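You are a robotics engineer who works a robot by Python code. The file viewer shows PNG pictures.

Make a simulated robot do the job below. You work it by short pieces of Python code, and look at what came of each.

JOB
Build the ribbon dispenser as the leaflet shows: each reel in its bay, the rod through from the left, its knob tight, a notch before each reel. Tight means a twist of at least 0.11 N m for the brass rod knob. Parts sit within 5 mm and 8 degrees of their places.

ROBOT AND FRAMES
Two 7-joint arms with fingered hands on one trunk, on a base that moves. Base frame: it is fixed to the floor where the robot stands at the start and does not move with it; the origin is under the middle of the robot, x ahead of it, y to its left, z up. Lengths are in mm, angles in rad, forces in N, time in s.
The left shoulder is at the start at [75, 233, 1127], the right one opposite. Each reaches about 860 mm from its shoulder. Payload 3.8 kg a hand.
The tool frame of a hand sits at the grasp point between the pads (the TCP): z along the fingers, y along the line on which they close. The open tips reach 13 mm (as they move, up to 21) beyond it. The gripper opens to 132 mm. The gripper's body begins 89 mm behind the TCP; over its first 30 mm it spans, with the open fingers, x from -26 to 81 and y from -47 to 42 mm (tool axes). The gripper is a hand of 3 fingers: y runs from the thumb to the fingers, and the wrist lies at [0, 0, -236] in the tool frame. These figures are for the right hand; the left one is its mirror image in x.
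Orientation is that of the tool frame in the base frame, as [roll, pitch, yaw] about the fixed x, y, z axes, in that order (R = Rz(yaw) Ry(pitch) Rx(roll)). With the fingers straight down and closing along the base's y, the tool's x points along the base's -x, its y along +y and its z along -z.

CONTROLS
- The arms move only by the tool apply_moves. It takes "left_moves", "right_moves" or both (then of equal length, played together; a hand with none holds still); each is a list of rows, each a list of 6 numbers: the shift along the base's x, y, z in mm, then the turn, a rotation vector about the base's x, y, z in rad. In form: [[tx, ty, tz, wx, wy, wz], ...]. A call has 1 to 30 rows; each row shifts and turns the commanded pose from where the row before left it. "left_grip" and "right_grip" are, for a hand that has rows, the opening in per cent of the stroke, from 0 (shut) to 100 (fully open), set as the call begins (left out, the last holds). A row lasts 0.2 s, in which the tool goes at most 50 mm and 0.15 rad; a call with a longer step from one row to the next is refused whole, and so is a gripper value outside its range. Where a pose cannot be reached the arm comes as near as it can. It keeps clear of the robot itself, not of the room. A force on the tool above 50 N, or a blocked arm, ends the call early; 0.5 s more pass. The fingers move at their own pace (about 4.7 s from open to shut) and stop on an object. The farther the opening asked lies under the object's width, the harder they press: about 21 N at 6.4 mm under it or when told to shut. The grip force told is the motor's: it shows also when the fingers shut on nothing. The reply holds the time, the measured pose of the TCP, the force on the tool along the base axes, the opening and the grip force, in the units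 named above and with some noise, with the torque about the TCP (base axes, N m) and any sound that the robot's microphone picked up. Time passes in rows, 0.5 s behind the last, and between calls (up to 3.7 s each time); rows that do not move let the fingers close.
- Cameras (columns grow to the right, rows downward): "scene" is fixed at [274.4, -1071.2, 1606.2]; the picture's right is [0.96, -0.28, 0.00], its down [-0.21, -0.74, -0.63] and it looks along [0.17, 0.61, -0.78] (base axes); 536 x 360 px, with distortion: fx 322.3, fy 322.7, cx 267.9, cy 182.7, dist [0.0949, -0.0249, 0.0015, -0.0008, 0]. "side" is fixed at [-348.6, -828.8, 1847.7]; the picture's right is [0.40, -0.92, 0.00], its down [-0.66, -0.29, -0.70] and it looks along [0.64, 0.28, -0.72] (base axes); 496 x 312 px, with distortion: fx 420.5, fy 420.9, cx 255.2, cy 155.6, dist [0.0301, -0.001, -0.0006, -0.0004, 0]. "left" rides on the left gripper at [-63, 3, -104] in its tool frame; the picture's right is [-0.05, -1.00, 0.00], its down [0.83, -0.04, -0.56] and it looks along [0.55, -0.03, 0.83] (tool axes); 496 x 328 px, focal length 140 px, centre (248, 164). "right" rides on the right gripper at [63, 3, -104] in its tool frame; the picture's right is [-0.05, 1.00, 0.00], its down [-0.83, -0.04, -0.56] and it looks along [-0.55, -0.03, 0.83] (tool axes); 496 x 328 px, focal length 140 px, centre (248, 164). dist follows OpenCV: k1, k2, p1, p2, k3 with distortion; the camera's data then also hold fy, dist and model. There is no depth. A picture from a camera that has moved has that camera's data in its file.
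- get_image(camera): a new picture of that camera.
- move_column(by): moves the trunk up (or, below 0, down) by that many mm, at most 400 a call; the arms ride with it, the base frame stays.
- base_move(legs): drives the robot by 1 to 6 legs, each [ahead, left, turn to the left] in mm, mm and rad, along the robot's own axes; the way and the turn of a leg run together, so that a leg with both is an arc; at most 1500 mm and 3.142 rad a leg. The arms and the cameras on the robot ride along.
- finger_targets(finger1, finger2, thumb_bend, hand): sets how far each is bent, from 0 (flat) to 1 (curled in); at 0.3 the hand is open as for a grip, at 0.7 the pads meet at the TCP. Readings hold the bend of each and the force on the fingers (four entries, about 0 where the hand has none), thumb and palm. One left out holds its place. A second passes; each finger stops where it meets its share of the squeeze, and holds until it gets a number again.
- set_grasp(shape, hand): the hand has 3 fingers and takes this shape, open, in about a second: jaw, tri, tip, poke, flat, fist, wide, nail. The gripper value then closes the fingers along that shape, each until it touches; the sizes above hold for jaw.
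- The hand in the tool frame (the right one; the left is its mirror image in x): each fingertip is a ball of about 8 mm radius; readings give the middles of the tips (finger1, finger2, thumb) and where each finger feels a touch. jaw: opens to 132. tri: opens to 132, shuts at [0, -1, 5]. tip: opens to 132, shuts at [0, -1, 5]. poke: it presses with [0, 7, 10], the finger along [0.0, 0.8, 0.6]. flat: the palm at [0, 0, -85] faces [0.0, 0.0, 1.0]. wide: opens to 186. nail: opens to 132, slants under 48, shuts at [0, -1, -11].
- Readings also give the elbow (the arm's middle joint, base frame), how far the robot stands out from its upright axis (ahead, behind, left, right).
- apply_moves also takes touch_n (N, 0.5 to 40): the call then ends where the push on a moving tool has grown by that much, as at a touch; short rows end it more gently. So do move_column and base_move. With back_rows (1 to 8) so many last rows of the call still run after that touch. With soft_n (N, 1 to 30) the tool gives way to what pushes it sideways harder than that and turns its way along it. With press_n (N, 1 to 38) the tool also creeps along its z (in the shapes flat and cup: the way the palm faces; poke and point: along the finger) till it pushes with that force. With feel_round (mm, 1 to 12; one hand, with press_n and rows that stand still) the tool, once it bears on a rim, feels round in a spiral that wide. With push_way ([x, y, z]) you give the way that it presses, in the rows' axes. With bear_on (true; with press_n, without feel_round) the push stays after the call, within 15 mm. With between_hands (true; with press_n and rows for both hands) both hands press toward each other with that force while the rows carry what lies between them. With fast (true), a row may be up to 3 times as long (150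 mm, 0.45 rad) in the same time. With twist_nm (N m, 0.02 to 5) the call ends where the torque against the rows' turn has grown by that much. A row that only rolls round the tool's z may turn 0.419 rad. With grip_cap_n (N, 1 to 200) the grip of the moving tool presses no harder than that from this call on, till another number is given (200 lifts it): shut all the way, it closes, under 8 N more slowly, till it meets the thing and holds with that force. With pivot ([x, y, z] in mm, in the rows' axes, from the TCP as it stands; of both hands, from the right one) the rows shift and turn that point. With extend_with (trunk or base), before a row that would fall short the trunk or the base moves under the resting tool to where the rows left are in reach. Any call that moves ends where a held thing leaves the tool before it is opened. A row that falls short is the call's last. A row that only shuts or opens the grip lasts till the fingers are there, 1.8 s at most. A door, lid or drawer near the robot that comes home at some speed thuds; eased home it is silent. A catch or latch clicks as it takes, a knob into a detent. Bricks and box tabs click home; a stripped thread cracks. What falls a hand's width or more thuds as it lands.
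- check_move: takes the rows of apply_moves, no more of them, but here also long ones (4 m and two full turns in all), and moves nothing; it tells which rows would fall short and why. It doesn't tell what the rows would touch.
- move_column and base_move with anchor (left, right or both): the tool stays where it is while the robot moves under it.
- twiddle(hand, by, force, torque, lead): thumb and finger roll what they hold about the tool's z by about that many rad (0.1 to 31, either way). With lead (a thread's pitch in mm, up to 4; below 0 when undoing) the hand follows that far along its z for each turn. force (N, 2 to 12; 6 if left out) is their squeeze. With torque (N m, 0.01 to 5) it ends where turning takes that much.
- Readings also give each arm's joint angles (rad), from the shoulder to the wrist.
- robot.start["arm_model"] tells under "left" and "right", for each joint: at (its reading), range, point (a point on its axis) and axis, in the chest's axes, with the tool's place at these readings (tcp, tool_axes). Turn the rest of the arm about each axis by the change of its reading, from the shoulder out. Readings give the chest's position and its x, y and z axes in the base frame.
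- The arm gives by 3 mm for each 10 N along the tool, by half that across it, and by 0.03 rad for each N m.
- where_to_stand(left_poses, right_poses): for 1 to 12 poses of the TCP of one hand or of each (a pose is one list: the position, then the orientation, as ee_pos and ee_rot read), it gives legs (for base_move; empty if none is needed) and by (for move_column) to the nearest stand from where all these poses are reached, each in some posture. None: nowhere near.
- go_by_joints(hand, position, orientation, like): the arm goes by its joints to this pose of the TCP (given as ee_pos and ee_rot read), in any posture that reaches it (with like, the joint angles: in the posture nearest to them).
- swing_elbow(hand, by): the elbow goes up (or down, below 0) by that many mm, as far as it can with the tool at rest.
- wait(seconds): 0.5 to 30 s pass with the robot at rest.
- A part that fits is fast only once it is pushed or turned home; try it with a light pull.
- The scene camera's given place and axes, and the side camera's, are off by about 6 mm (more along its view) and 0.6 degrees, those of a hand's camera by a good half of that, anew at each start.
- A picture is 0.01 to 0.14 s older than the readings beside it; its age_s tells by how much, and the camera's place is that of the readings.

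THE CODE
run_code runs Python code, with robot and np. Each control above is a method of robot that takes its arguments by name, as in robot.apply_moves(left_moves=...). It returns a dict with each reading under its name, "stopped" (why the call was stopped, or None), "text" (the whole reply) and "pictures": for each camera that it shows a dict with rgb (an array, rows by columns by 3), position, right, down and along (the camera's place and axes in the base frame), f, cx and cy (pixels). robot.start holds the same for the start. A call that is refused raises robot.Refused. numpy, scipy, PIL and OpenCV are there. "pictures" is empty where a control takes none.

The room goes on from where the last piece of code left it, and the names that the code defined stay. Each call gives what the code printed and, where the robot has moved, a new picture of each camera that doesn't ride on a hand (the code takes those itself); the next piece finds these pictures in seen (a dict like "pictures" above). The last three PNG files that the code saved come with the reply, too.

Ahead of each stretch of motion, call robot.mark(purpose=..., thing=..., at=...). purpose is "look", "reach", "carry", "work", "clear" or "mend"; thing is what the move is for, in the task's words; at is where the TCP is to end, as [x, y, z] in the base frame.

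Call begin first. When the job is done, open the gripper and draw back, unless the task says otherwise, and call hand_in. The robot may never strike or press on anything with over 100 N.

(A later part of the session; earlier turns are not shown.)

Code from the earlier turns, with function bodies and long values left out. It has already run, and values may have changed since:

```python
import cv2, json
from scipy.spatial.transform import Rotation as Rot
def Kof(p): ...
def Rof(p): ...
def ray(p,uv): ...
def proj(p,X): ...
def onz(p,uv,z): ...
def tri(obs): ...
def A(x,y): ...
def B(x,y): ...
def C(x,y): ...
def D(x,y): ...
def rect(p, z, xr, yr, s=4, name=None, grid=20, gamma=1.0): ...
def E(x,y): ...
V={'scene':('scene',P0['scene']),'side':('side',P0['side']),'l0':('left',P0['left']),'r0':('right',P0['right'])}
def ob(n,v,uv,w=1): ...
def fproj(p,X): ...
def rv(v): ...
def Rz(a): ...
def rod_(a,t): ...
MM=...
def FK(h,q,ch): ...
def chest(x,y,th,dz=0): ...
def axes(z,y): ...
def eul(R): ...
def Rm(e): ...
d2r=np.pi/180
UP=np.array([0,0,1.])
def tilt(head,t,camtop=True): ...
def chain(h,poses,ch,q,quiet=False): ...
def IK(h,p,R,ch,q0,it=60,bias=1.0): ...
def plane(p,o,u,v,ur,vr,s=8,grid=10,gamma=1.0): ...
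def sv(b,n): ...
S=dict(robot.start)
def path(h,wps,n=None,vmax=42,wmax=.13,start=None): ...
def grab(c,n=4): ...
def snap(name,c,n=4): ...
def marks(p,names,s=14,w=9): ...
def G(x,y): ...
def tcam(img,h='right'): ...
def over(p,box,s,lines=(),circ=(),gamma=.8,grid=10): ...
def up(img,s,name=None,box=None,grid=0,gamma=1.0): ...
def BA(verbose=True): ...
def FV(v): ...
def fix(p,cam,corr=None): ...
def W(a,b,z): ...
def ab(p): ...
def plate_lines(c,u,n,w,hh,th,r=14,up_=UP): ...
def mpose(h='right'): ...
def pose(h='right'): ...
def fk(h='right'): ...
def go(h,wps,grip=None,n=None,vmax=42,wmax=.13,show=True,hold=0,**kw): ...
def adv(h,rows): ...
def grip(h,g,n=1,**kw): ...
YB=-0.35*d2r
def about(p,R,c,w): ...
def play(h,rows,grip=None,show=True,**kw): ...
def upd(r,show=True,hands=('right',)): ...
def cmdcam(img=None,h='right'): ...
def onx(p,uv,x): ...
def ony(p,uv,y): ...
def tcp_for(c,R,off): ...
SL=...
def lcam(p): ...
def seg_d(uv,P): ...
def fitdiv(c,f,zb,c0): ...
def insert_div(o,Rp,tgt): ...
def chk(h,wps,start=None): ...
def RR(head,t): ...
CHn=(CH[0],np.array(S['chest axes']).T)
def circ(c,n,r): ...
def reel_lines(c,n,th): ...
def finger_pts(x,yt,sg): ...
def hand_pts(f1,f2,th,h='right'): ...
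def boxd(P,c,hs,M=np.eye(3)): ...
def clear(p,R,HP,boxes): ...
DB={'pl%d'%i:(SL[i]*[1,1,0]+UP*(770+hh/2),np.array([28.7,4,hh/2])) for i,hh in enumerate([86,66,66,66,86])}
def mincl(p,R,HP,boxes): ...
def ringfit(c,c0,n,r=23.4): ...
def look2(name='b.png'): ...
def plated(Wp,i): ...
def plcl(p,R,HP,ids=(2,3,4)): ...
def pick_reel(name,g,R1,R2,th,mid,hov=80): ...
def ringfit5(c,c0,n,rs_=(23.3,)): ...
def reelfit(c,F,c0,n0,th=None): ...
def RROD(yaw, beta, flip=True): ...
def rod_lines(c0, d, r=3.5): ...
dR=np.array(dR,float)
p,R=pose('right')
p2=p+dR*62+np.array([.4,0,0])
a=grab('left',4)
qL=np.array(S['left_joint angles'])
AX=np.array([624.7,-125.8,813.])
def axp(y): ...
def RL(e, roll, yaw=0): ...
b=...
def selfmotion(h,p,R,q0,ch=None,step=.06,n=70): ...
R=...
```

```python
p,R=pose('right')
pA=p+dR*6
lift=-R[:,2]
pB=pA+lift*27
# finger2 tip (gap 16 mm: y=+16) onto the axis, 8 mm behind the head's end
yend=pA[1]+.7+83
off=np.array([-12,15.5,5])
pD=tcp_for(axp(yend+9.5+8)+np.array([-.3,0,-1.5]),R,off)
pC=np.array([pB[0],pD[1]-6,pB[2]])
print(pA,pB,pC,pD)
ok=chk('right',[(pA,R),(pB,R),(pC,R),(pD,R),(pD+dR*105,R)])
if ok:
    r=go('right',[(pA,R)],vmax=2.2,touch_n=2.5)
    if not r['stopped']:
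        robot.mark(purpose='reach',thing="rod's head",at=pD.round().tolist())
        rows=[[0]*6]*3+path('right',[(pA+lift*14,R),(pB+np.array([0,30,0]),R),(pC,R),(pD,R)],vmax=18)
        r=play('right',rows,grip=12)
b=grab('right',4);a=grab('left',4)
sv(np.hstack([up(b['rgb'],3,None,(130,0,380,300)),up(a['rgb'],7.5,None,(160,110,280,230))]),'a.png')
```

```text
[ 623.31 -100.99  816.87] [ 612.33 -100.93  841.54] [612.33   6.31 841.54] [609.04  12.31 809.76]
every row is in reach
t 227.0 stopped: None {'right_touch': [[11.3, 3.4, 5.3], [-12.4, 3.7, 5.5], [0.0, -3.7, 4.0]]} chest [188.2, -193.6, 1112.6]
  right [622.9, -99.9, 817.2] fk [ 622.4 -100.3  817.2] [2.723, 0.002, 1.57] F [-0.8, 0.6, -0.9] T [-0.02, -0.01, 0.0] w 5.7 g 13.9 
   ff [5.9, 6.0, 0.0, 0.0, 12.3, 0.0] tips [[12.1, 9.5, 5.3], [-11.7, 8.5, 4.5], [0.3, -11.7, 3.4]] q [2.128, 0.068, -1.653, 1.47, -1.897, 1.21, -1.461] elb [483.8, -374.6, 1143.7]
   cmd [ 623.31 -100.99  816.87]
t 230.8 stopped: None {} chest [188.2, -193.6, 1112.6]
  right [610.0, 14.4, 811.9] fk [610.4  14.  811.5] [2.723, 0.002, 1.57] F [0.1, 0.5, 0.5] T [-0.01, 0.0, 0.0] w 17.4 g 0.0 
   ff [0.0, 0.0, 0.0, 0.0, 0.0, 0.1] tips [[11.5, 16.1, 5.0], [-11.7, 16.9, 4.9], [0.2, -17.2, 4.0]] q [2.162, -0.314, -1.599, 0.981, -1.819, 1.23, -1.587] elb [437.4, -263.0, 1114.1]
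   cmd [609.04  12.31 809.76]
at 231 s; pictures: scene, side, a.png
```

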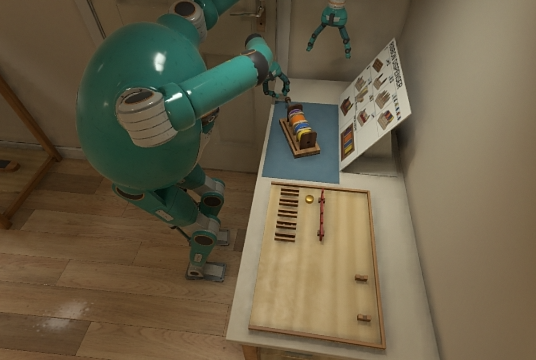

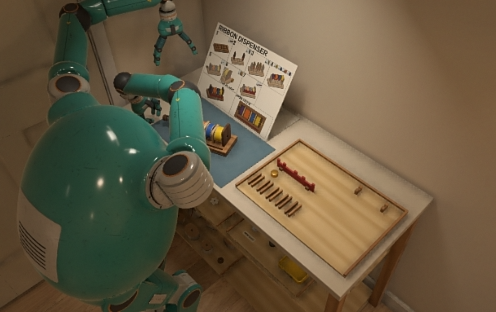

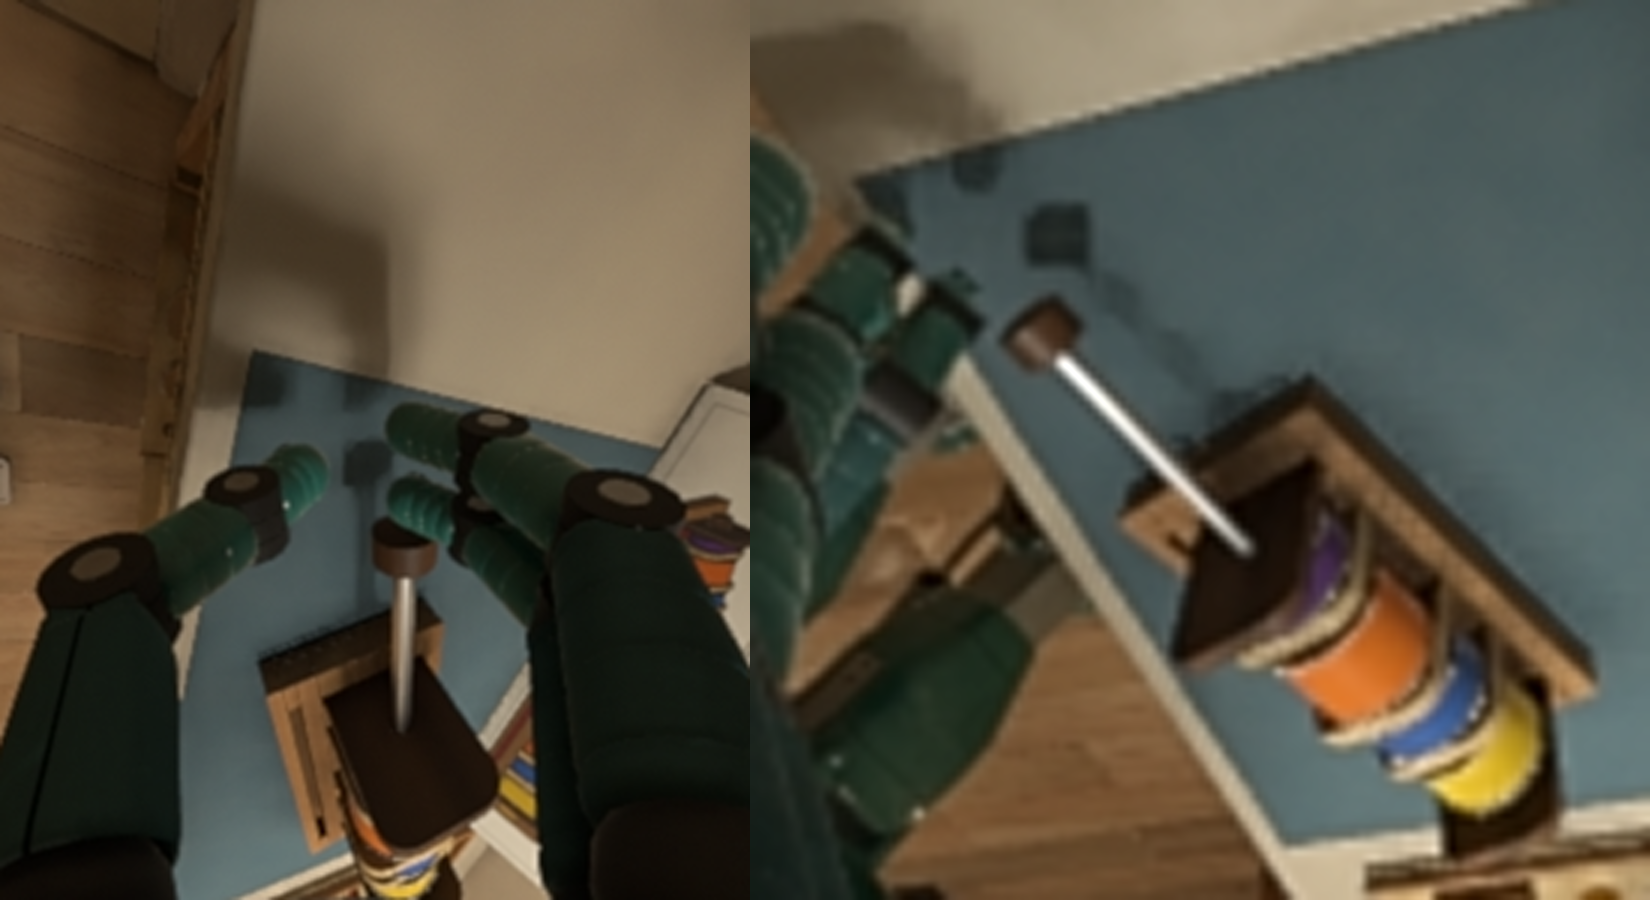

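```python
robot.mark(purpose='work',thing="rod (push it home)",at=[609,-91,810])
p,R=pose('right')
imgL0=a['rgb'].copy()
r=go('right',[(p+dR*94,R)],vmax=4,touch_n=3)
b=grab('right',4);a=grab('left',4);d=grab('side',4)
sv(np.hstack([up(b['rgb'],5,None,(190,120,330,300)),up(a['rgb'],7.5,None,(160,110,280,230))]),'a.png')
```

```text
t 234.3 stopped: stopped in row 15 (right hand): the force on the tool changed by as much as was asked; the commanded pose now lies on the row's line, as far along as the tool got {} chest [188.1, -193.6, 1112.6]
  right [608.0, -32.2, 810.9] fk [608.6 -32.6 811. ] [2.723, 0.002, 1.57] F [-0.9, 0.7, 0.7] T [0.03, 0.01, 0.01] w 15.1 g 0.0 
   ff [0.0, 0.3, 0.1, 0.0, 0.1, 0.0] tips [[11.5, 16.1, 5.0], [-11.7, 16.9, 4.9], [0.2, -17.2, 4.0]] q [2.154, -0.145, -1.634, 1.243, -1.854, 1.222, -1.484] elb [465.4, -310.1, 1126.2]
   cmd [608.77 -32.36 809.76]
at 234 s; pictures: scene, side, a.png
```

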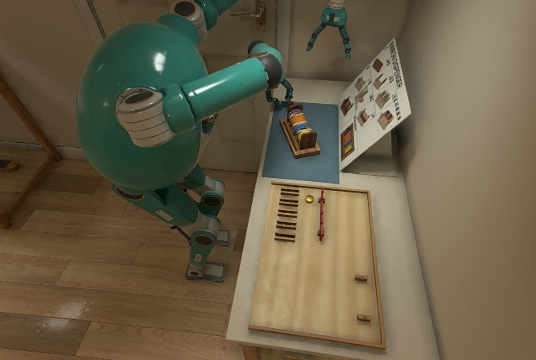

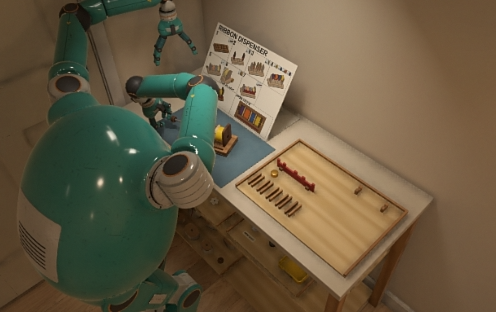

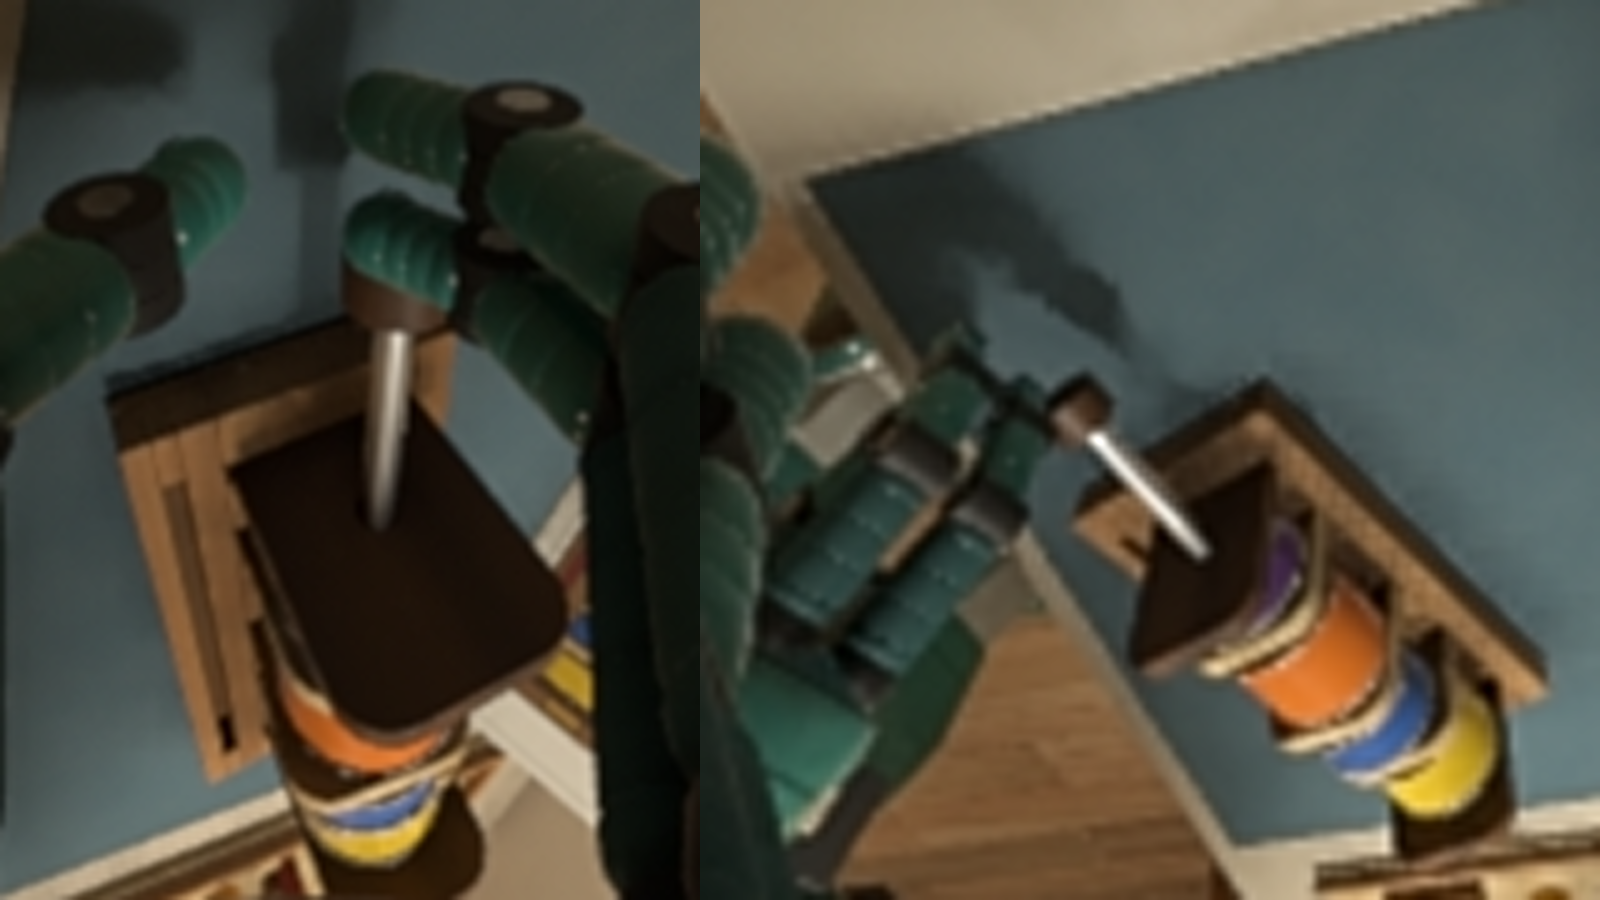

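```python
box=(200,150,280,230)
a=grab('left',8)
A=up(imgL0,9,None,box,gamma=.7);B=up(a['rgb'],9,None,box,gamma=.7)
D=np.clip(128+3*(B.astype(int)-A.astype(int)),0,255).astype(np.uint8)
sv(np.hstack([A,B]),'a.png');sv(D,'b.png')
c=grab('scene',6)
sv(np.hstack([up(c['rgb'],10,None,(265,85,335,165),gamma=.7),up(d['rgb'],10,None,(180,90,250,170),gamma=.7)]),'c.png')
```

```text
at 234 s; pictures: a.png, b.png, c.png
```

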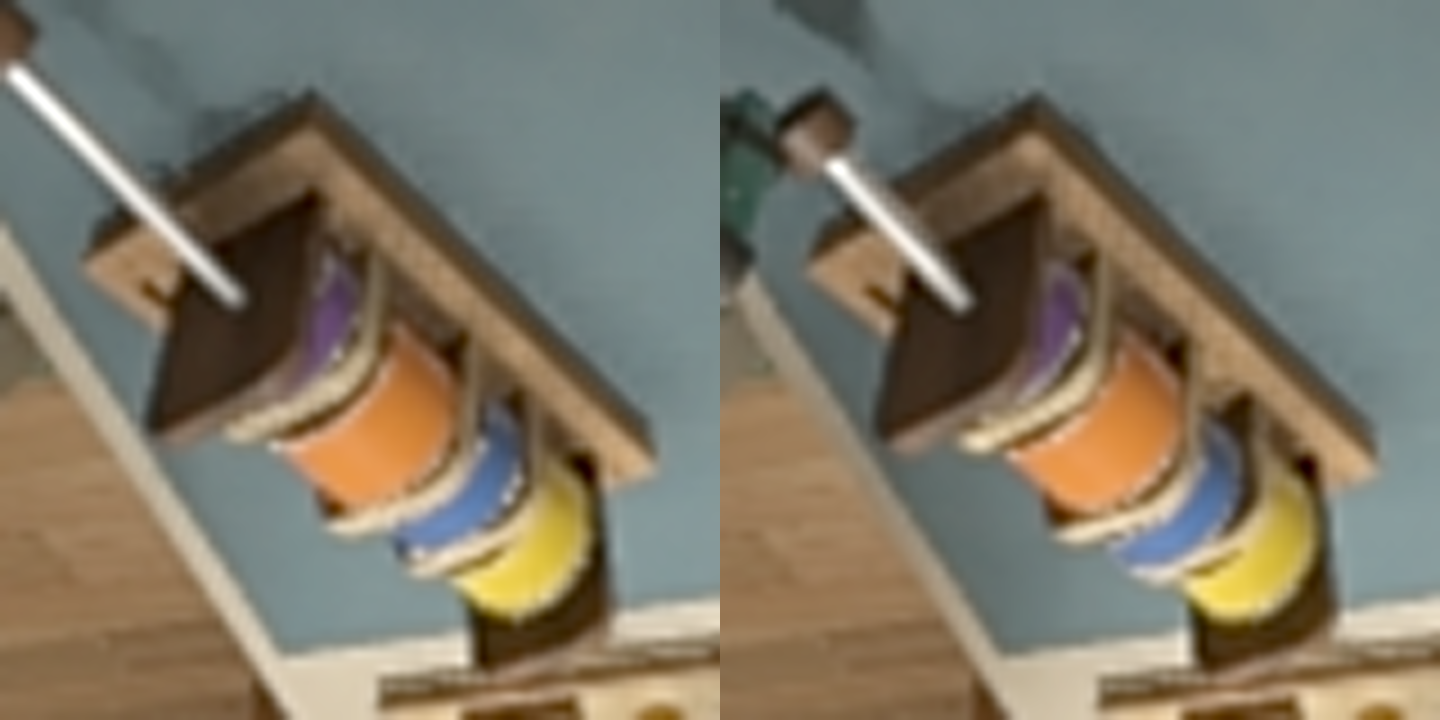

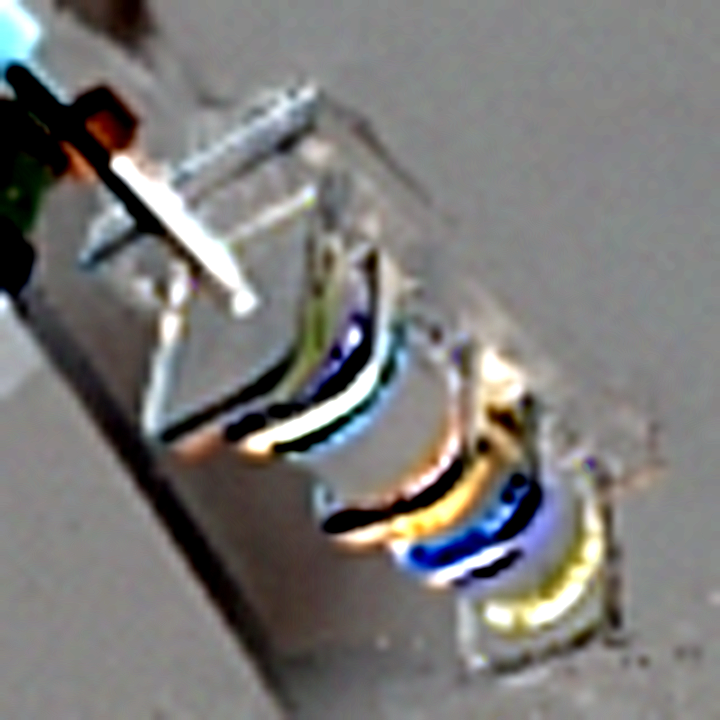

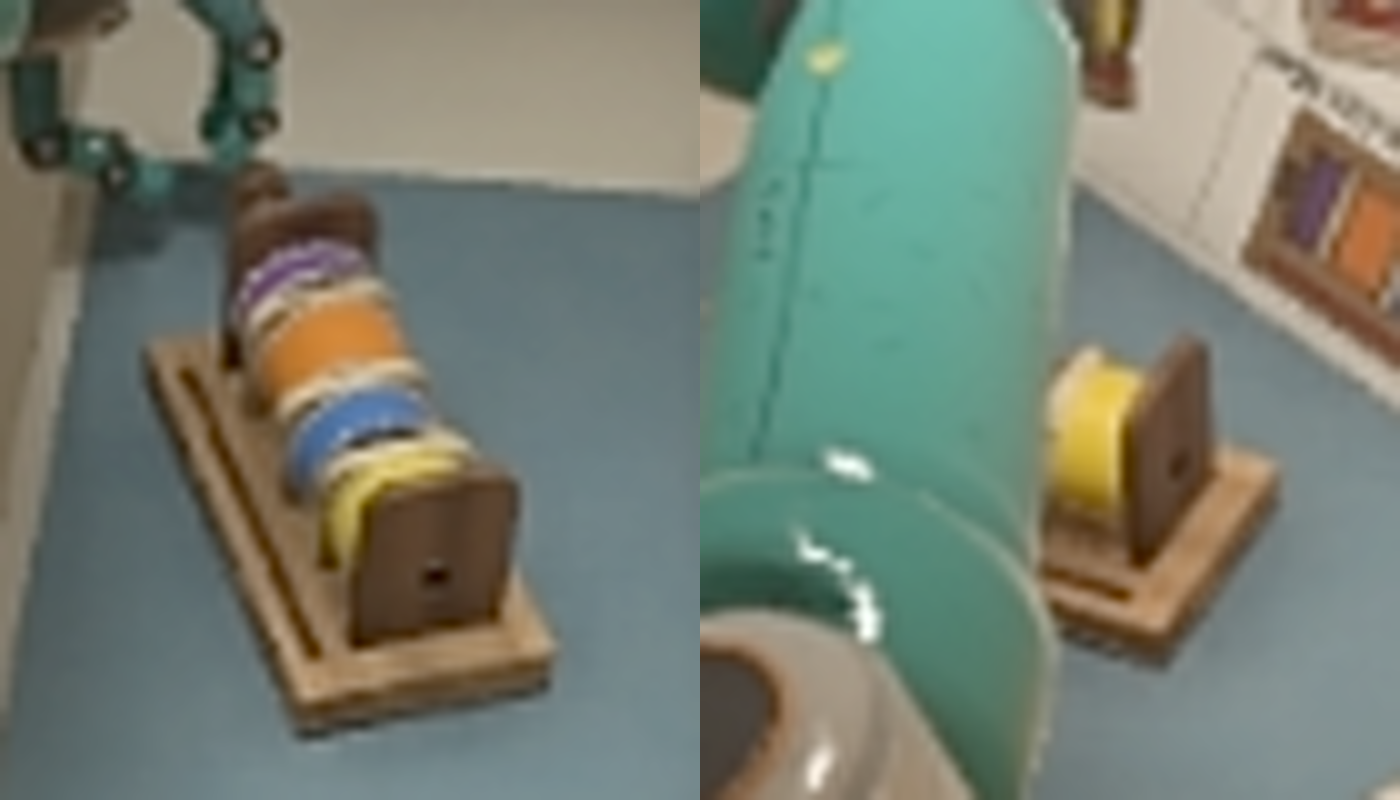

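```python
cR=cmdcam(grab('right',8)['rgb'],'right');cL=lcam(grab('left',8))
print(SL, DB['base'], DB['pl0'])
def rodL(cam,hp,d,L=72):
    # hp: centre of the head's inner face, d toward tip
    u=np.cross(d,cam['position']-hp);u/=np.linalg.norm(u)
    return [[hp+u*4*s,hp+L*d+u*4*s] for s in(-1,1)]+[circ(hp,d,11.5),circ(hp-15*d,d,11.5)]
def baseL(dx=0,dy=0,dyaw=0,z=784):
    c0=np.array([618,-208.5,0]);P=np.array([[-48,101.5],[48,101.5],[48,-101.5],[-48,-101.5],[-48,101.5]])
    return [np.array([c0+[dx,dy,z]+Rz(YB+dyaw)@np.r_[p,0] for p in P])]
hp=axp(-68)
Ls=baseL()+[circ(AX,dR,5)]
A=over(cR,(205,145,305,280),7,rodL(cR,hp,dR,58)+Ls,gamma=.55)
B=over(cL,(200,150,280,230),11.8125,rodL(cL,hp,dR,58)+Ls,gamma=.6)
sv(np.hstack([A,B]),'a.png')
```

```text
[array([ 624.6 , -129.8 ,  783.94]), array([ 624.4 , -158.8 ,  783.94]), array([ 624.1 , -209.3 ,  783.94]), array([ 623.9 , -244.4 ,  783.94]), array([ 623.7 , -287.  ,  783.94])] (array([ 618. , -208.5,  773. ]), array([ 48.5, 101.5,  11. ])) (array([ 624.6, -129.8,  813. ]), array([28.7,  4. , 43. ]))
at 234 s; pictures: a.png
```

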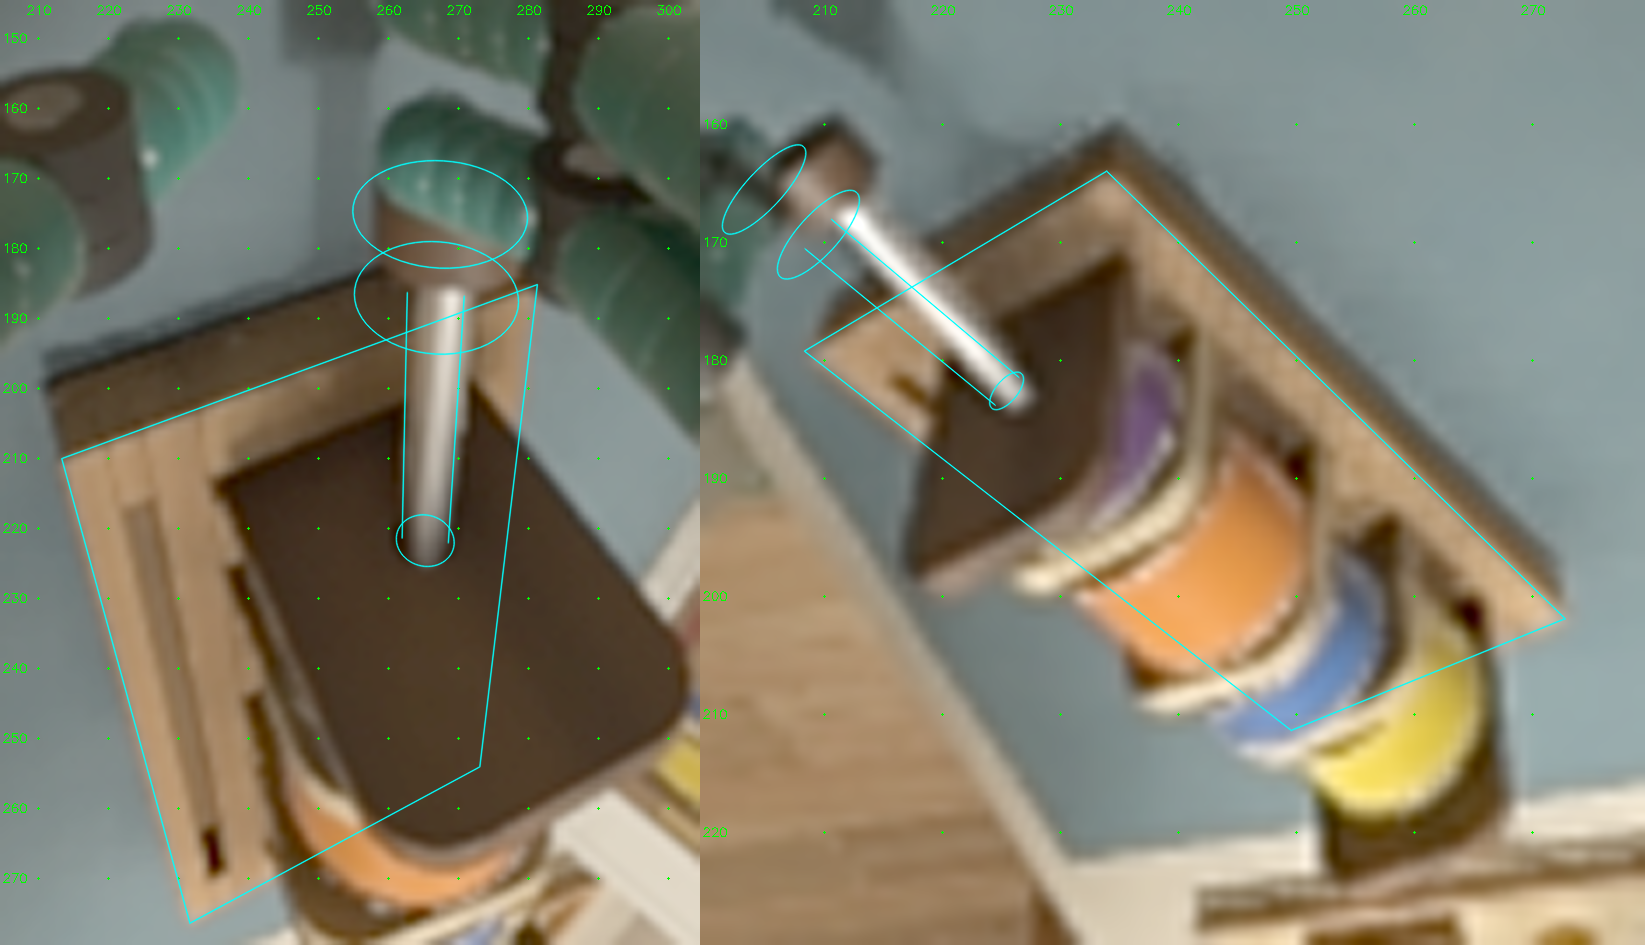

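```python
print(tri([(cR,np.array([269.5,173.5])),(cL,np.array([210.2,164.3]))]))
print(tri([(cR,np.array([265.3,221.5])),(cL,np.array([226.2,182.8]))]))
hp=np.array([626.,-68,806.5]);d=np.array([625,-127,812.3])-hp;d/=np.linalg.norm(d)
Ls=[]
for i,hh in zip(range(5),(72,52,52,52,72)): Ls+=plate_lines(SL[i],Rz(YB)@[1,0,0],Rz(YB)@[0,1,0],57.4,hh,8)[1:]
A=over(cR,(205,145,305,280),7,rodL(cR,hp,d,58)+Ls,gamma=.55)
B=over(cL,(200,150,280,230),11.8125,rodL(cL,hp,d,58)+Ls,gamma=.6)
sv(np.hstack([A,B]),'a.png')
p,R=mpose('right');print(p+R@np.array([-11.7,16.9,4.9]))
```

```text
(array([632.63, -60.7 , 805.41]), [array([0. , 0.7]), array([-0.1, -0.3])])
(array([ 625.42, -127.95,  812.16]), [array([0. , 0.3]), array([ 0. , -0.1])])
[625.42 -43.91 813.32]
at 234 s; pictures: a.png
```

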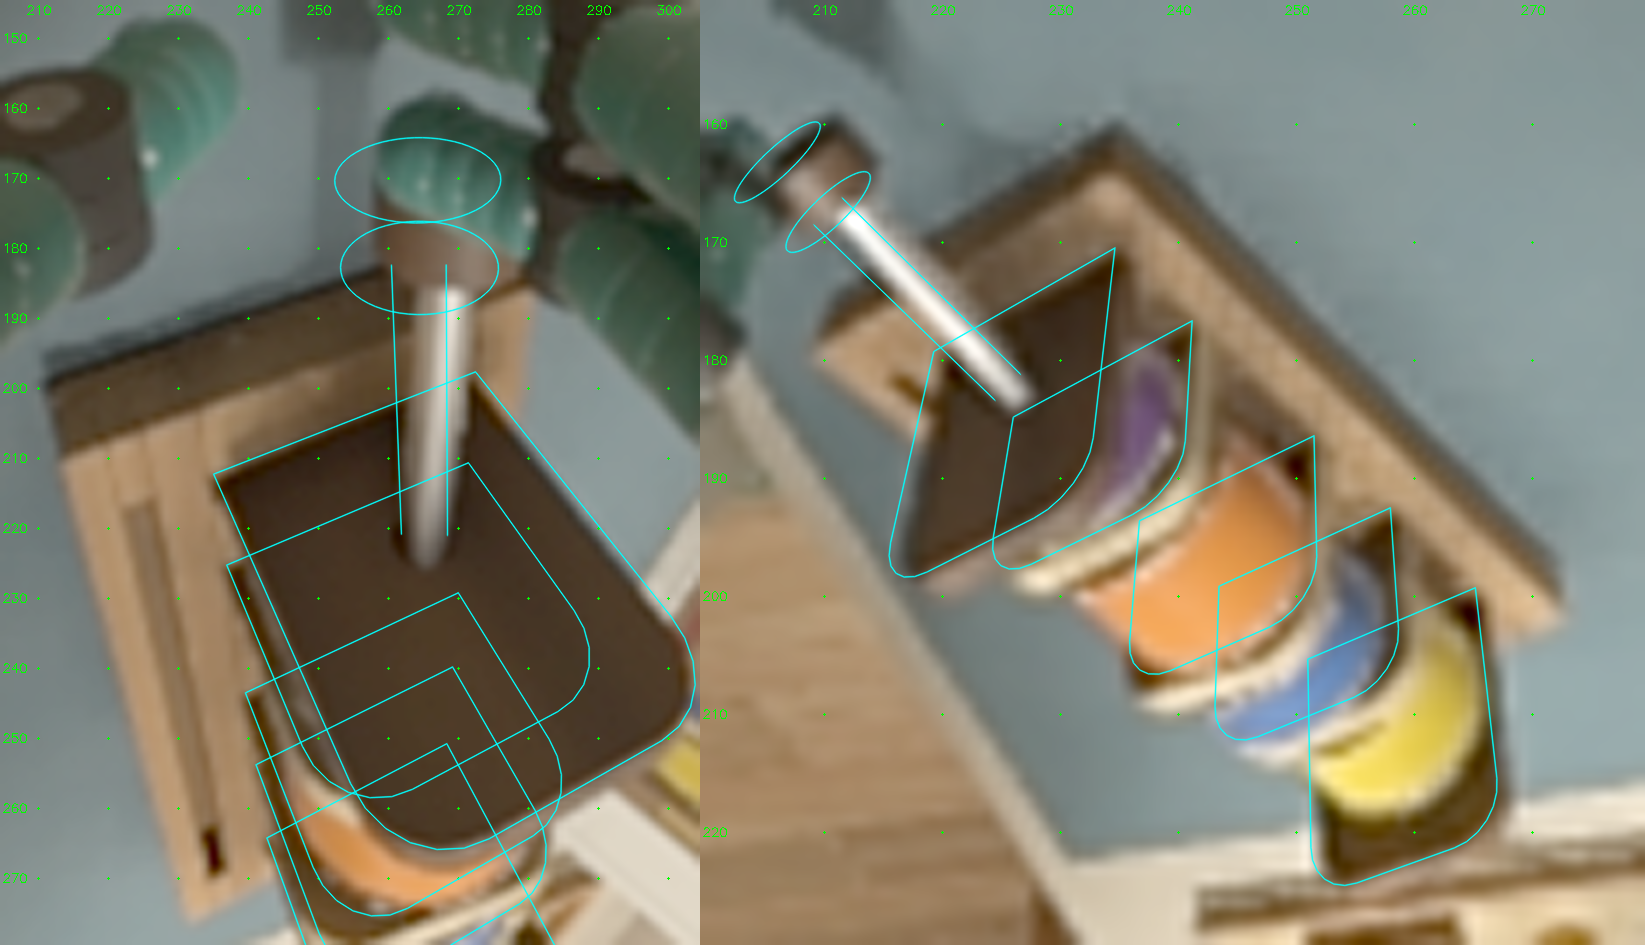

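```python
hc=np.array([632.3,-60.7,805.6]);d=np.array([625.4,-128,812.2])-hc;d/=np.linalg.norm(d);hp=hc+7.5*d
cS=snap('c9','scene',8)
A=over(cR,(235,145,305,240),9,rodL(cR,hp,d,58),gamma=.55)
B=over(cL,(195,150,240,207),15,rodL(cL,hp,d,58),gamma=.6)
C=over(cS,(275,92,315,149),15,rodL(cS,hp,d,180),gamma=.6)
sv(np.hstack([A,B,C]),'a.png')
ims=[up(V[k][1]['rgb'],1) for k in('r5','r6','r7','r8','r9','r10','r11','r12','r13','r14','r15','r16')]
sv(np.vstack([np.hstack(ims[i:i+4]) for i in(0,4,8)]),'b.png')
```

```text
at 234 s; pictures: a.png, b.png
```

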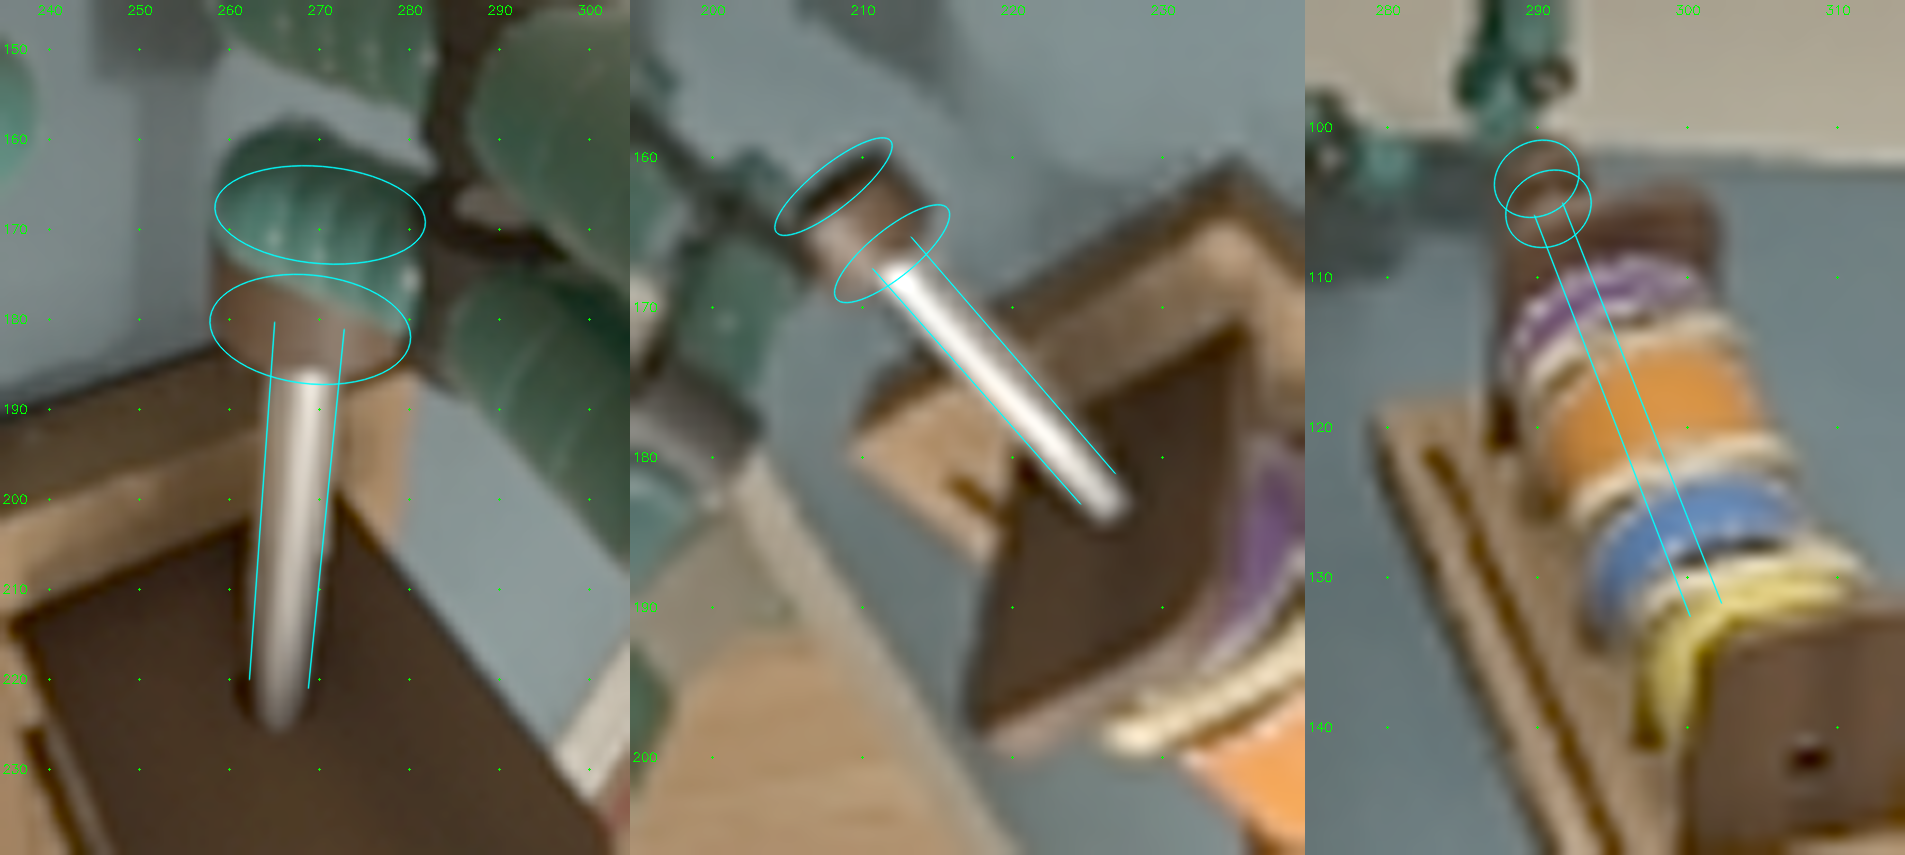

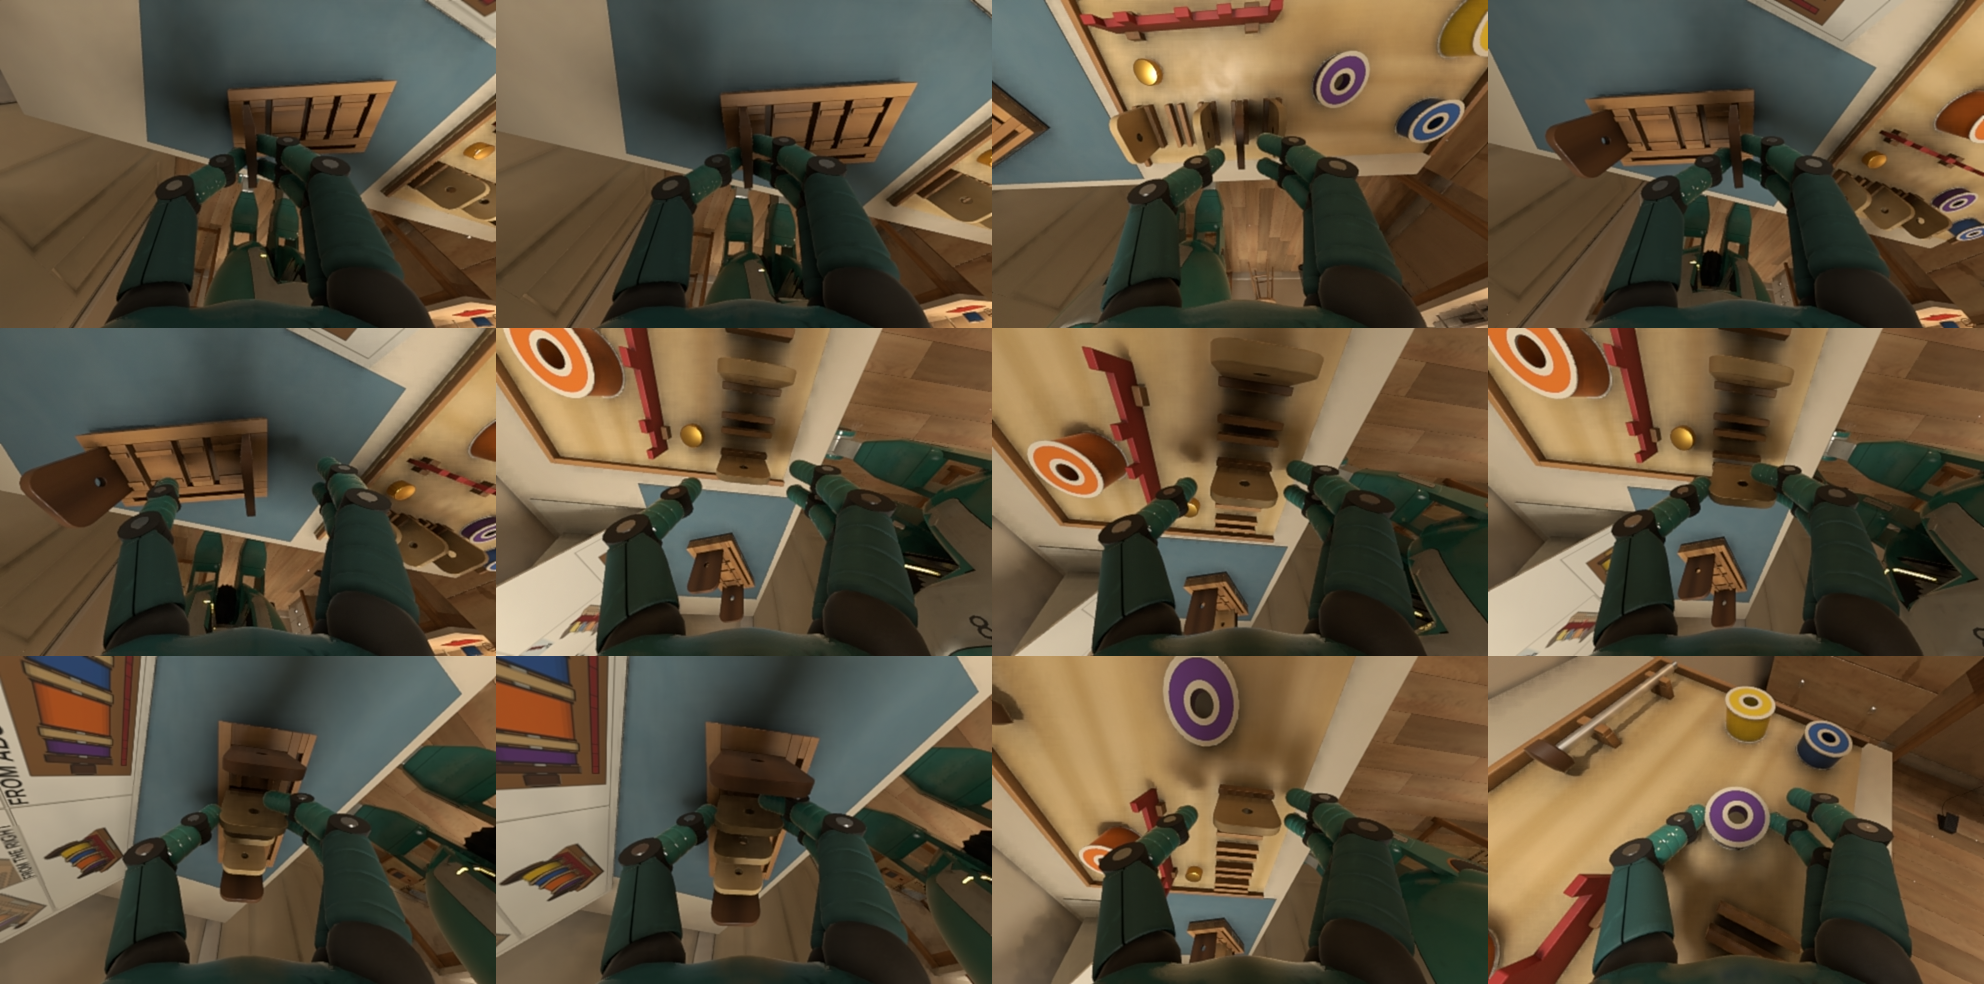

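```python
K0=np.array([555.7,-501.5,776.])
ims=[]
for k in V:
    c=FV(k)
    v=K0-c['position']
    if v@c['along']<=0: continue
    uv=fproj(c,K0);H_,W_=c['rgb'].shape[:2]
    rad=c['f']*26/(v@c['along'])
    if rad>14 and rad<uv[0]<W_-rad and rad<uv[1]<H_-rad:
        dd=v/np.linalg.norm(v);u=np.cross(dd,UP);u/=np.linalg.norm(u);w=np.cross(u,dd)
        im=plane(c,K0,u,w,(-22,22),(-22,22),s=9,grid=10,gamma=.8)
        cv2.putText(im,'%s el%.0f d%.0f'%(k,np.degrees(np.arcsin(-dd[2])),np.linalg.norm(v)),(60,385),0,.7,(255,255,255),2);ims.append(im)
print(len(ims))
while len(ims)%4: ims.append(np.zeros_like(ims[0]))
sv(np.vstack([np.hstack(ims[i:i+4]) for i in range(0,len(ims),4)]),'a.png')
```

```text
11
at 234 s; pictures: a.png
```

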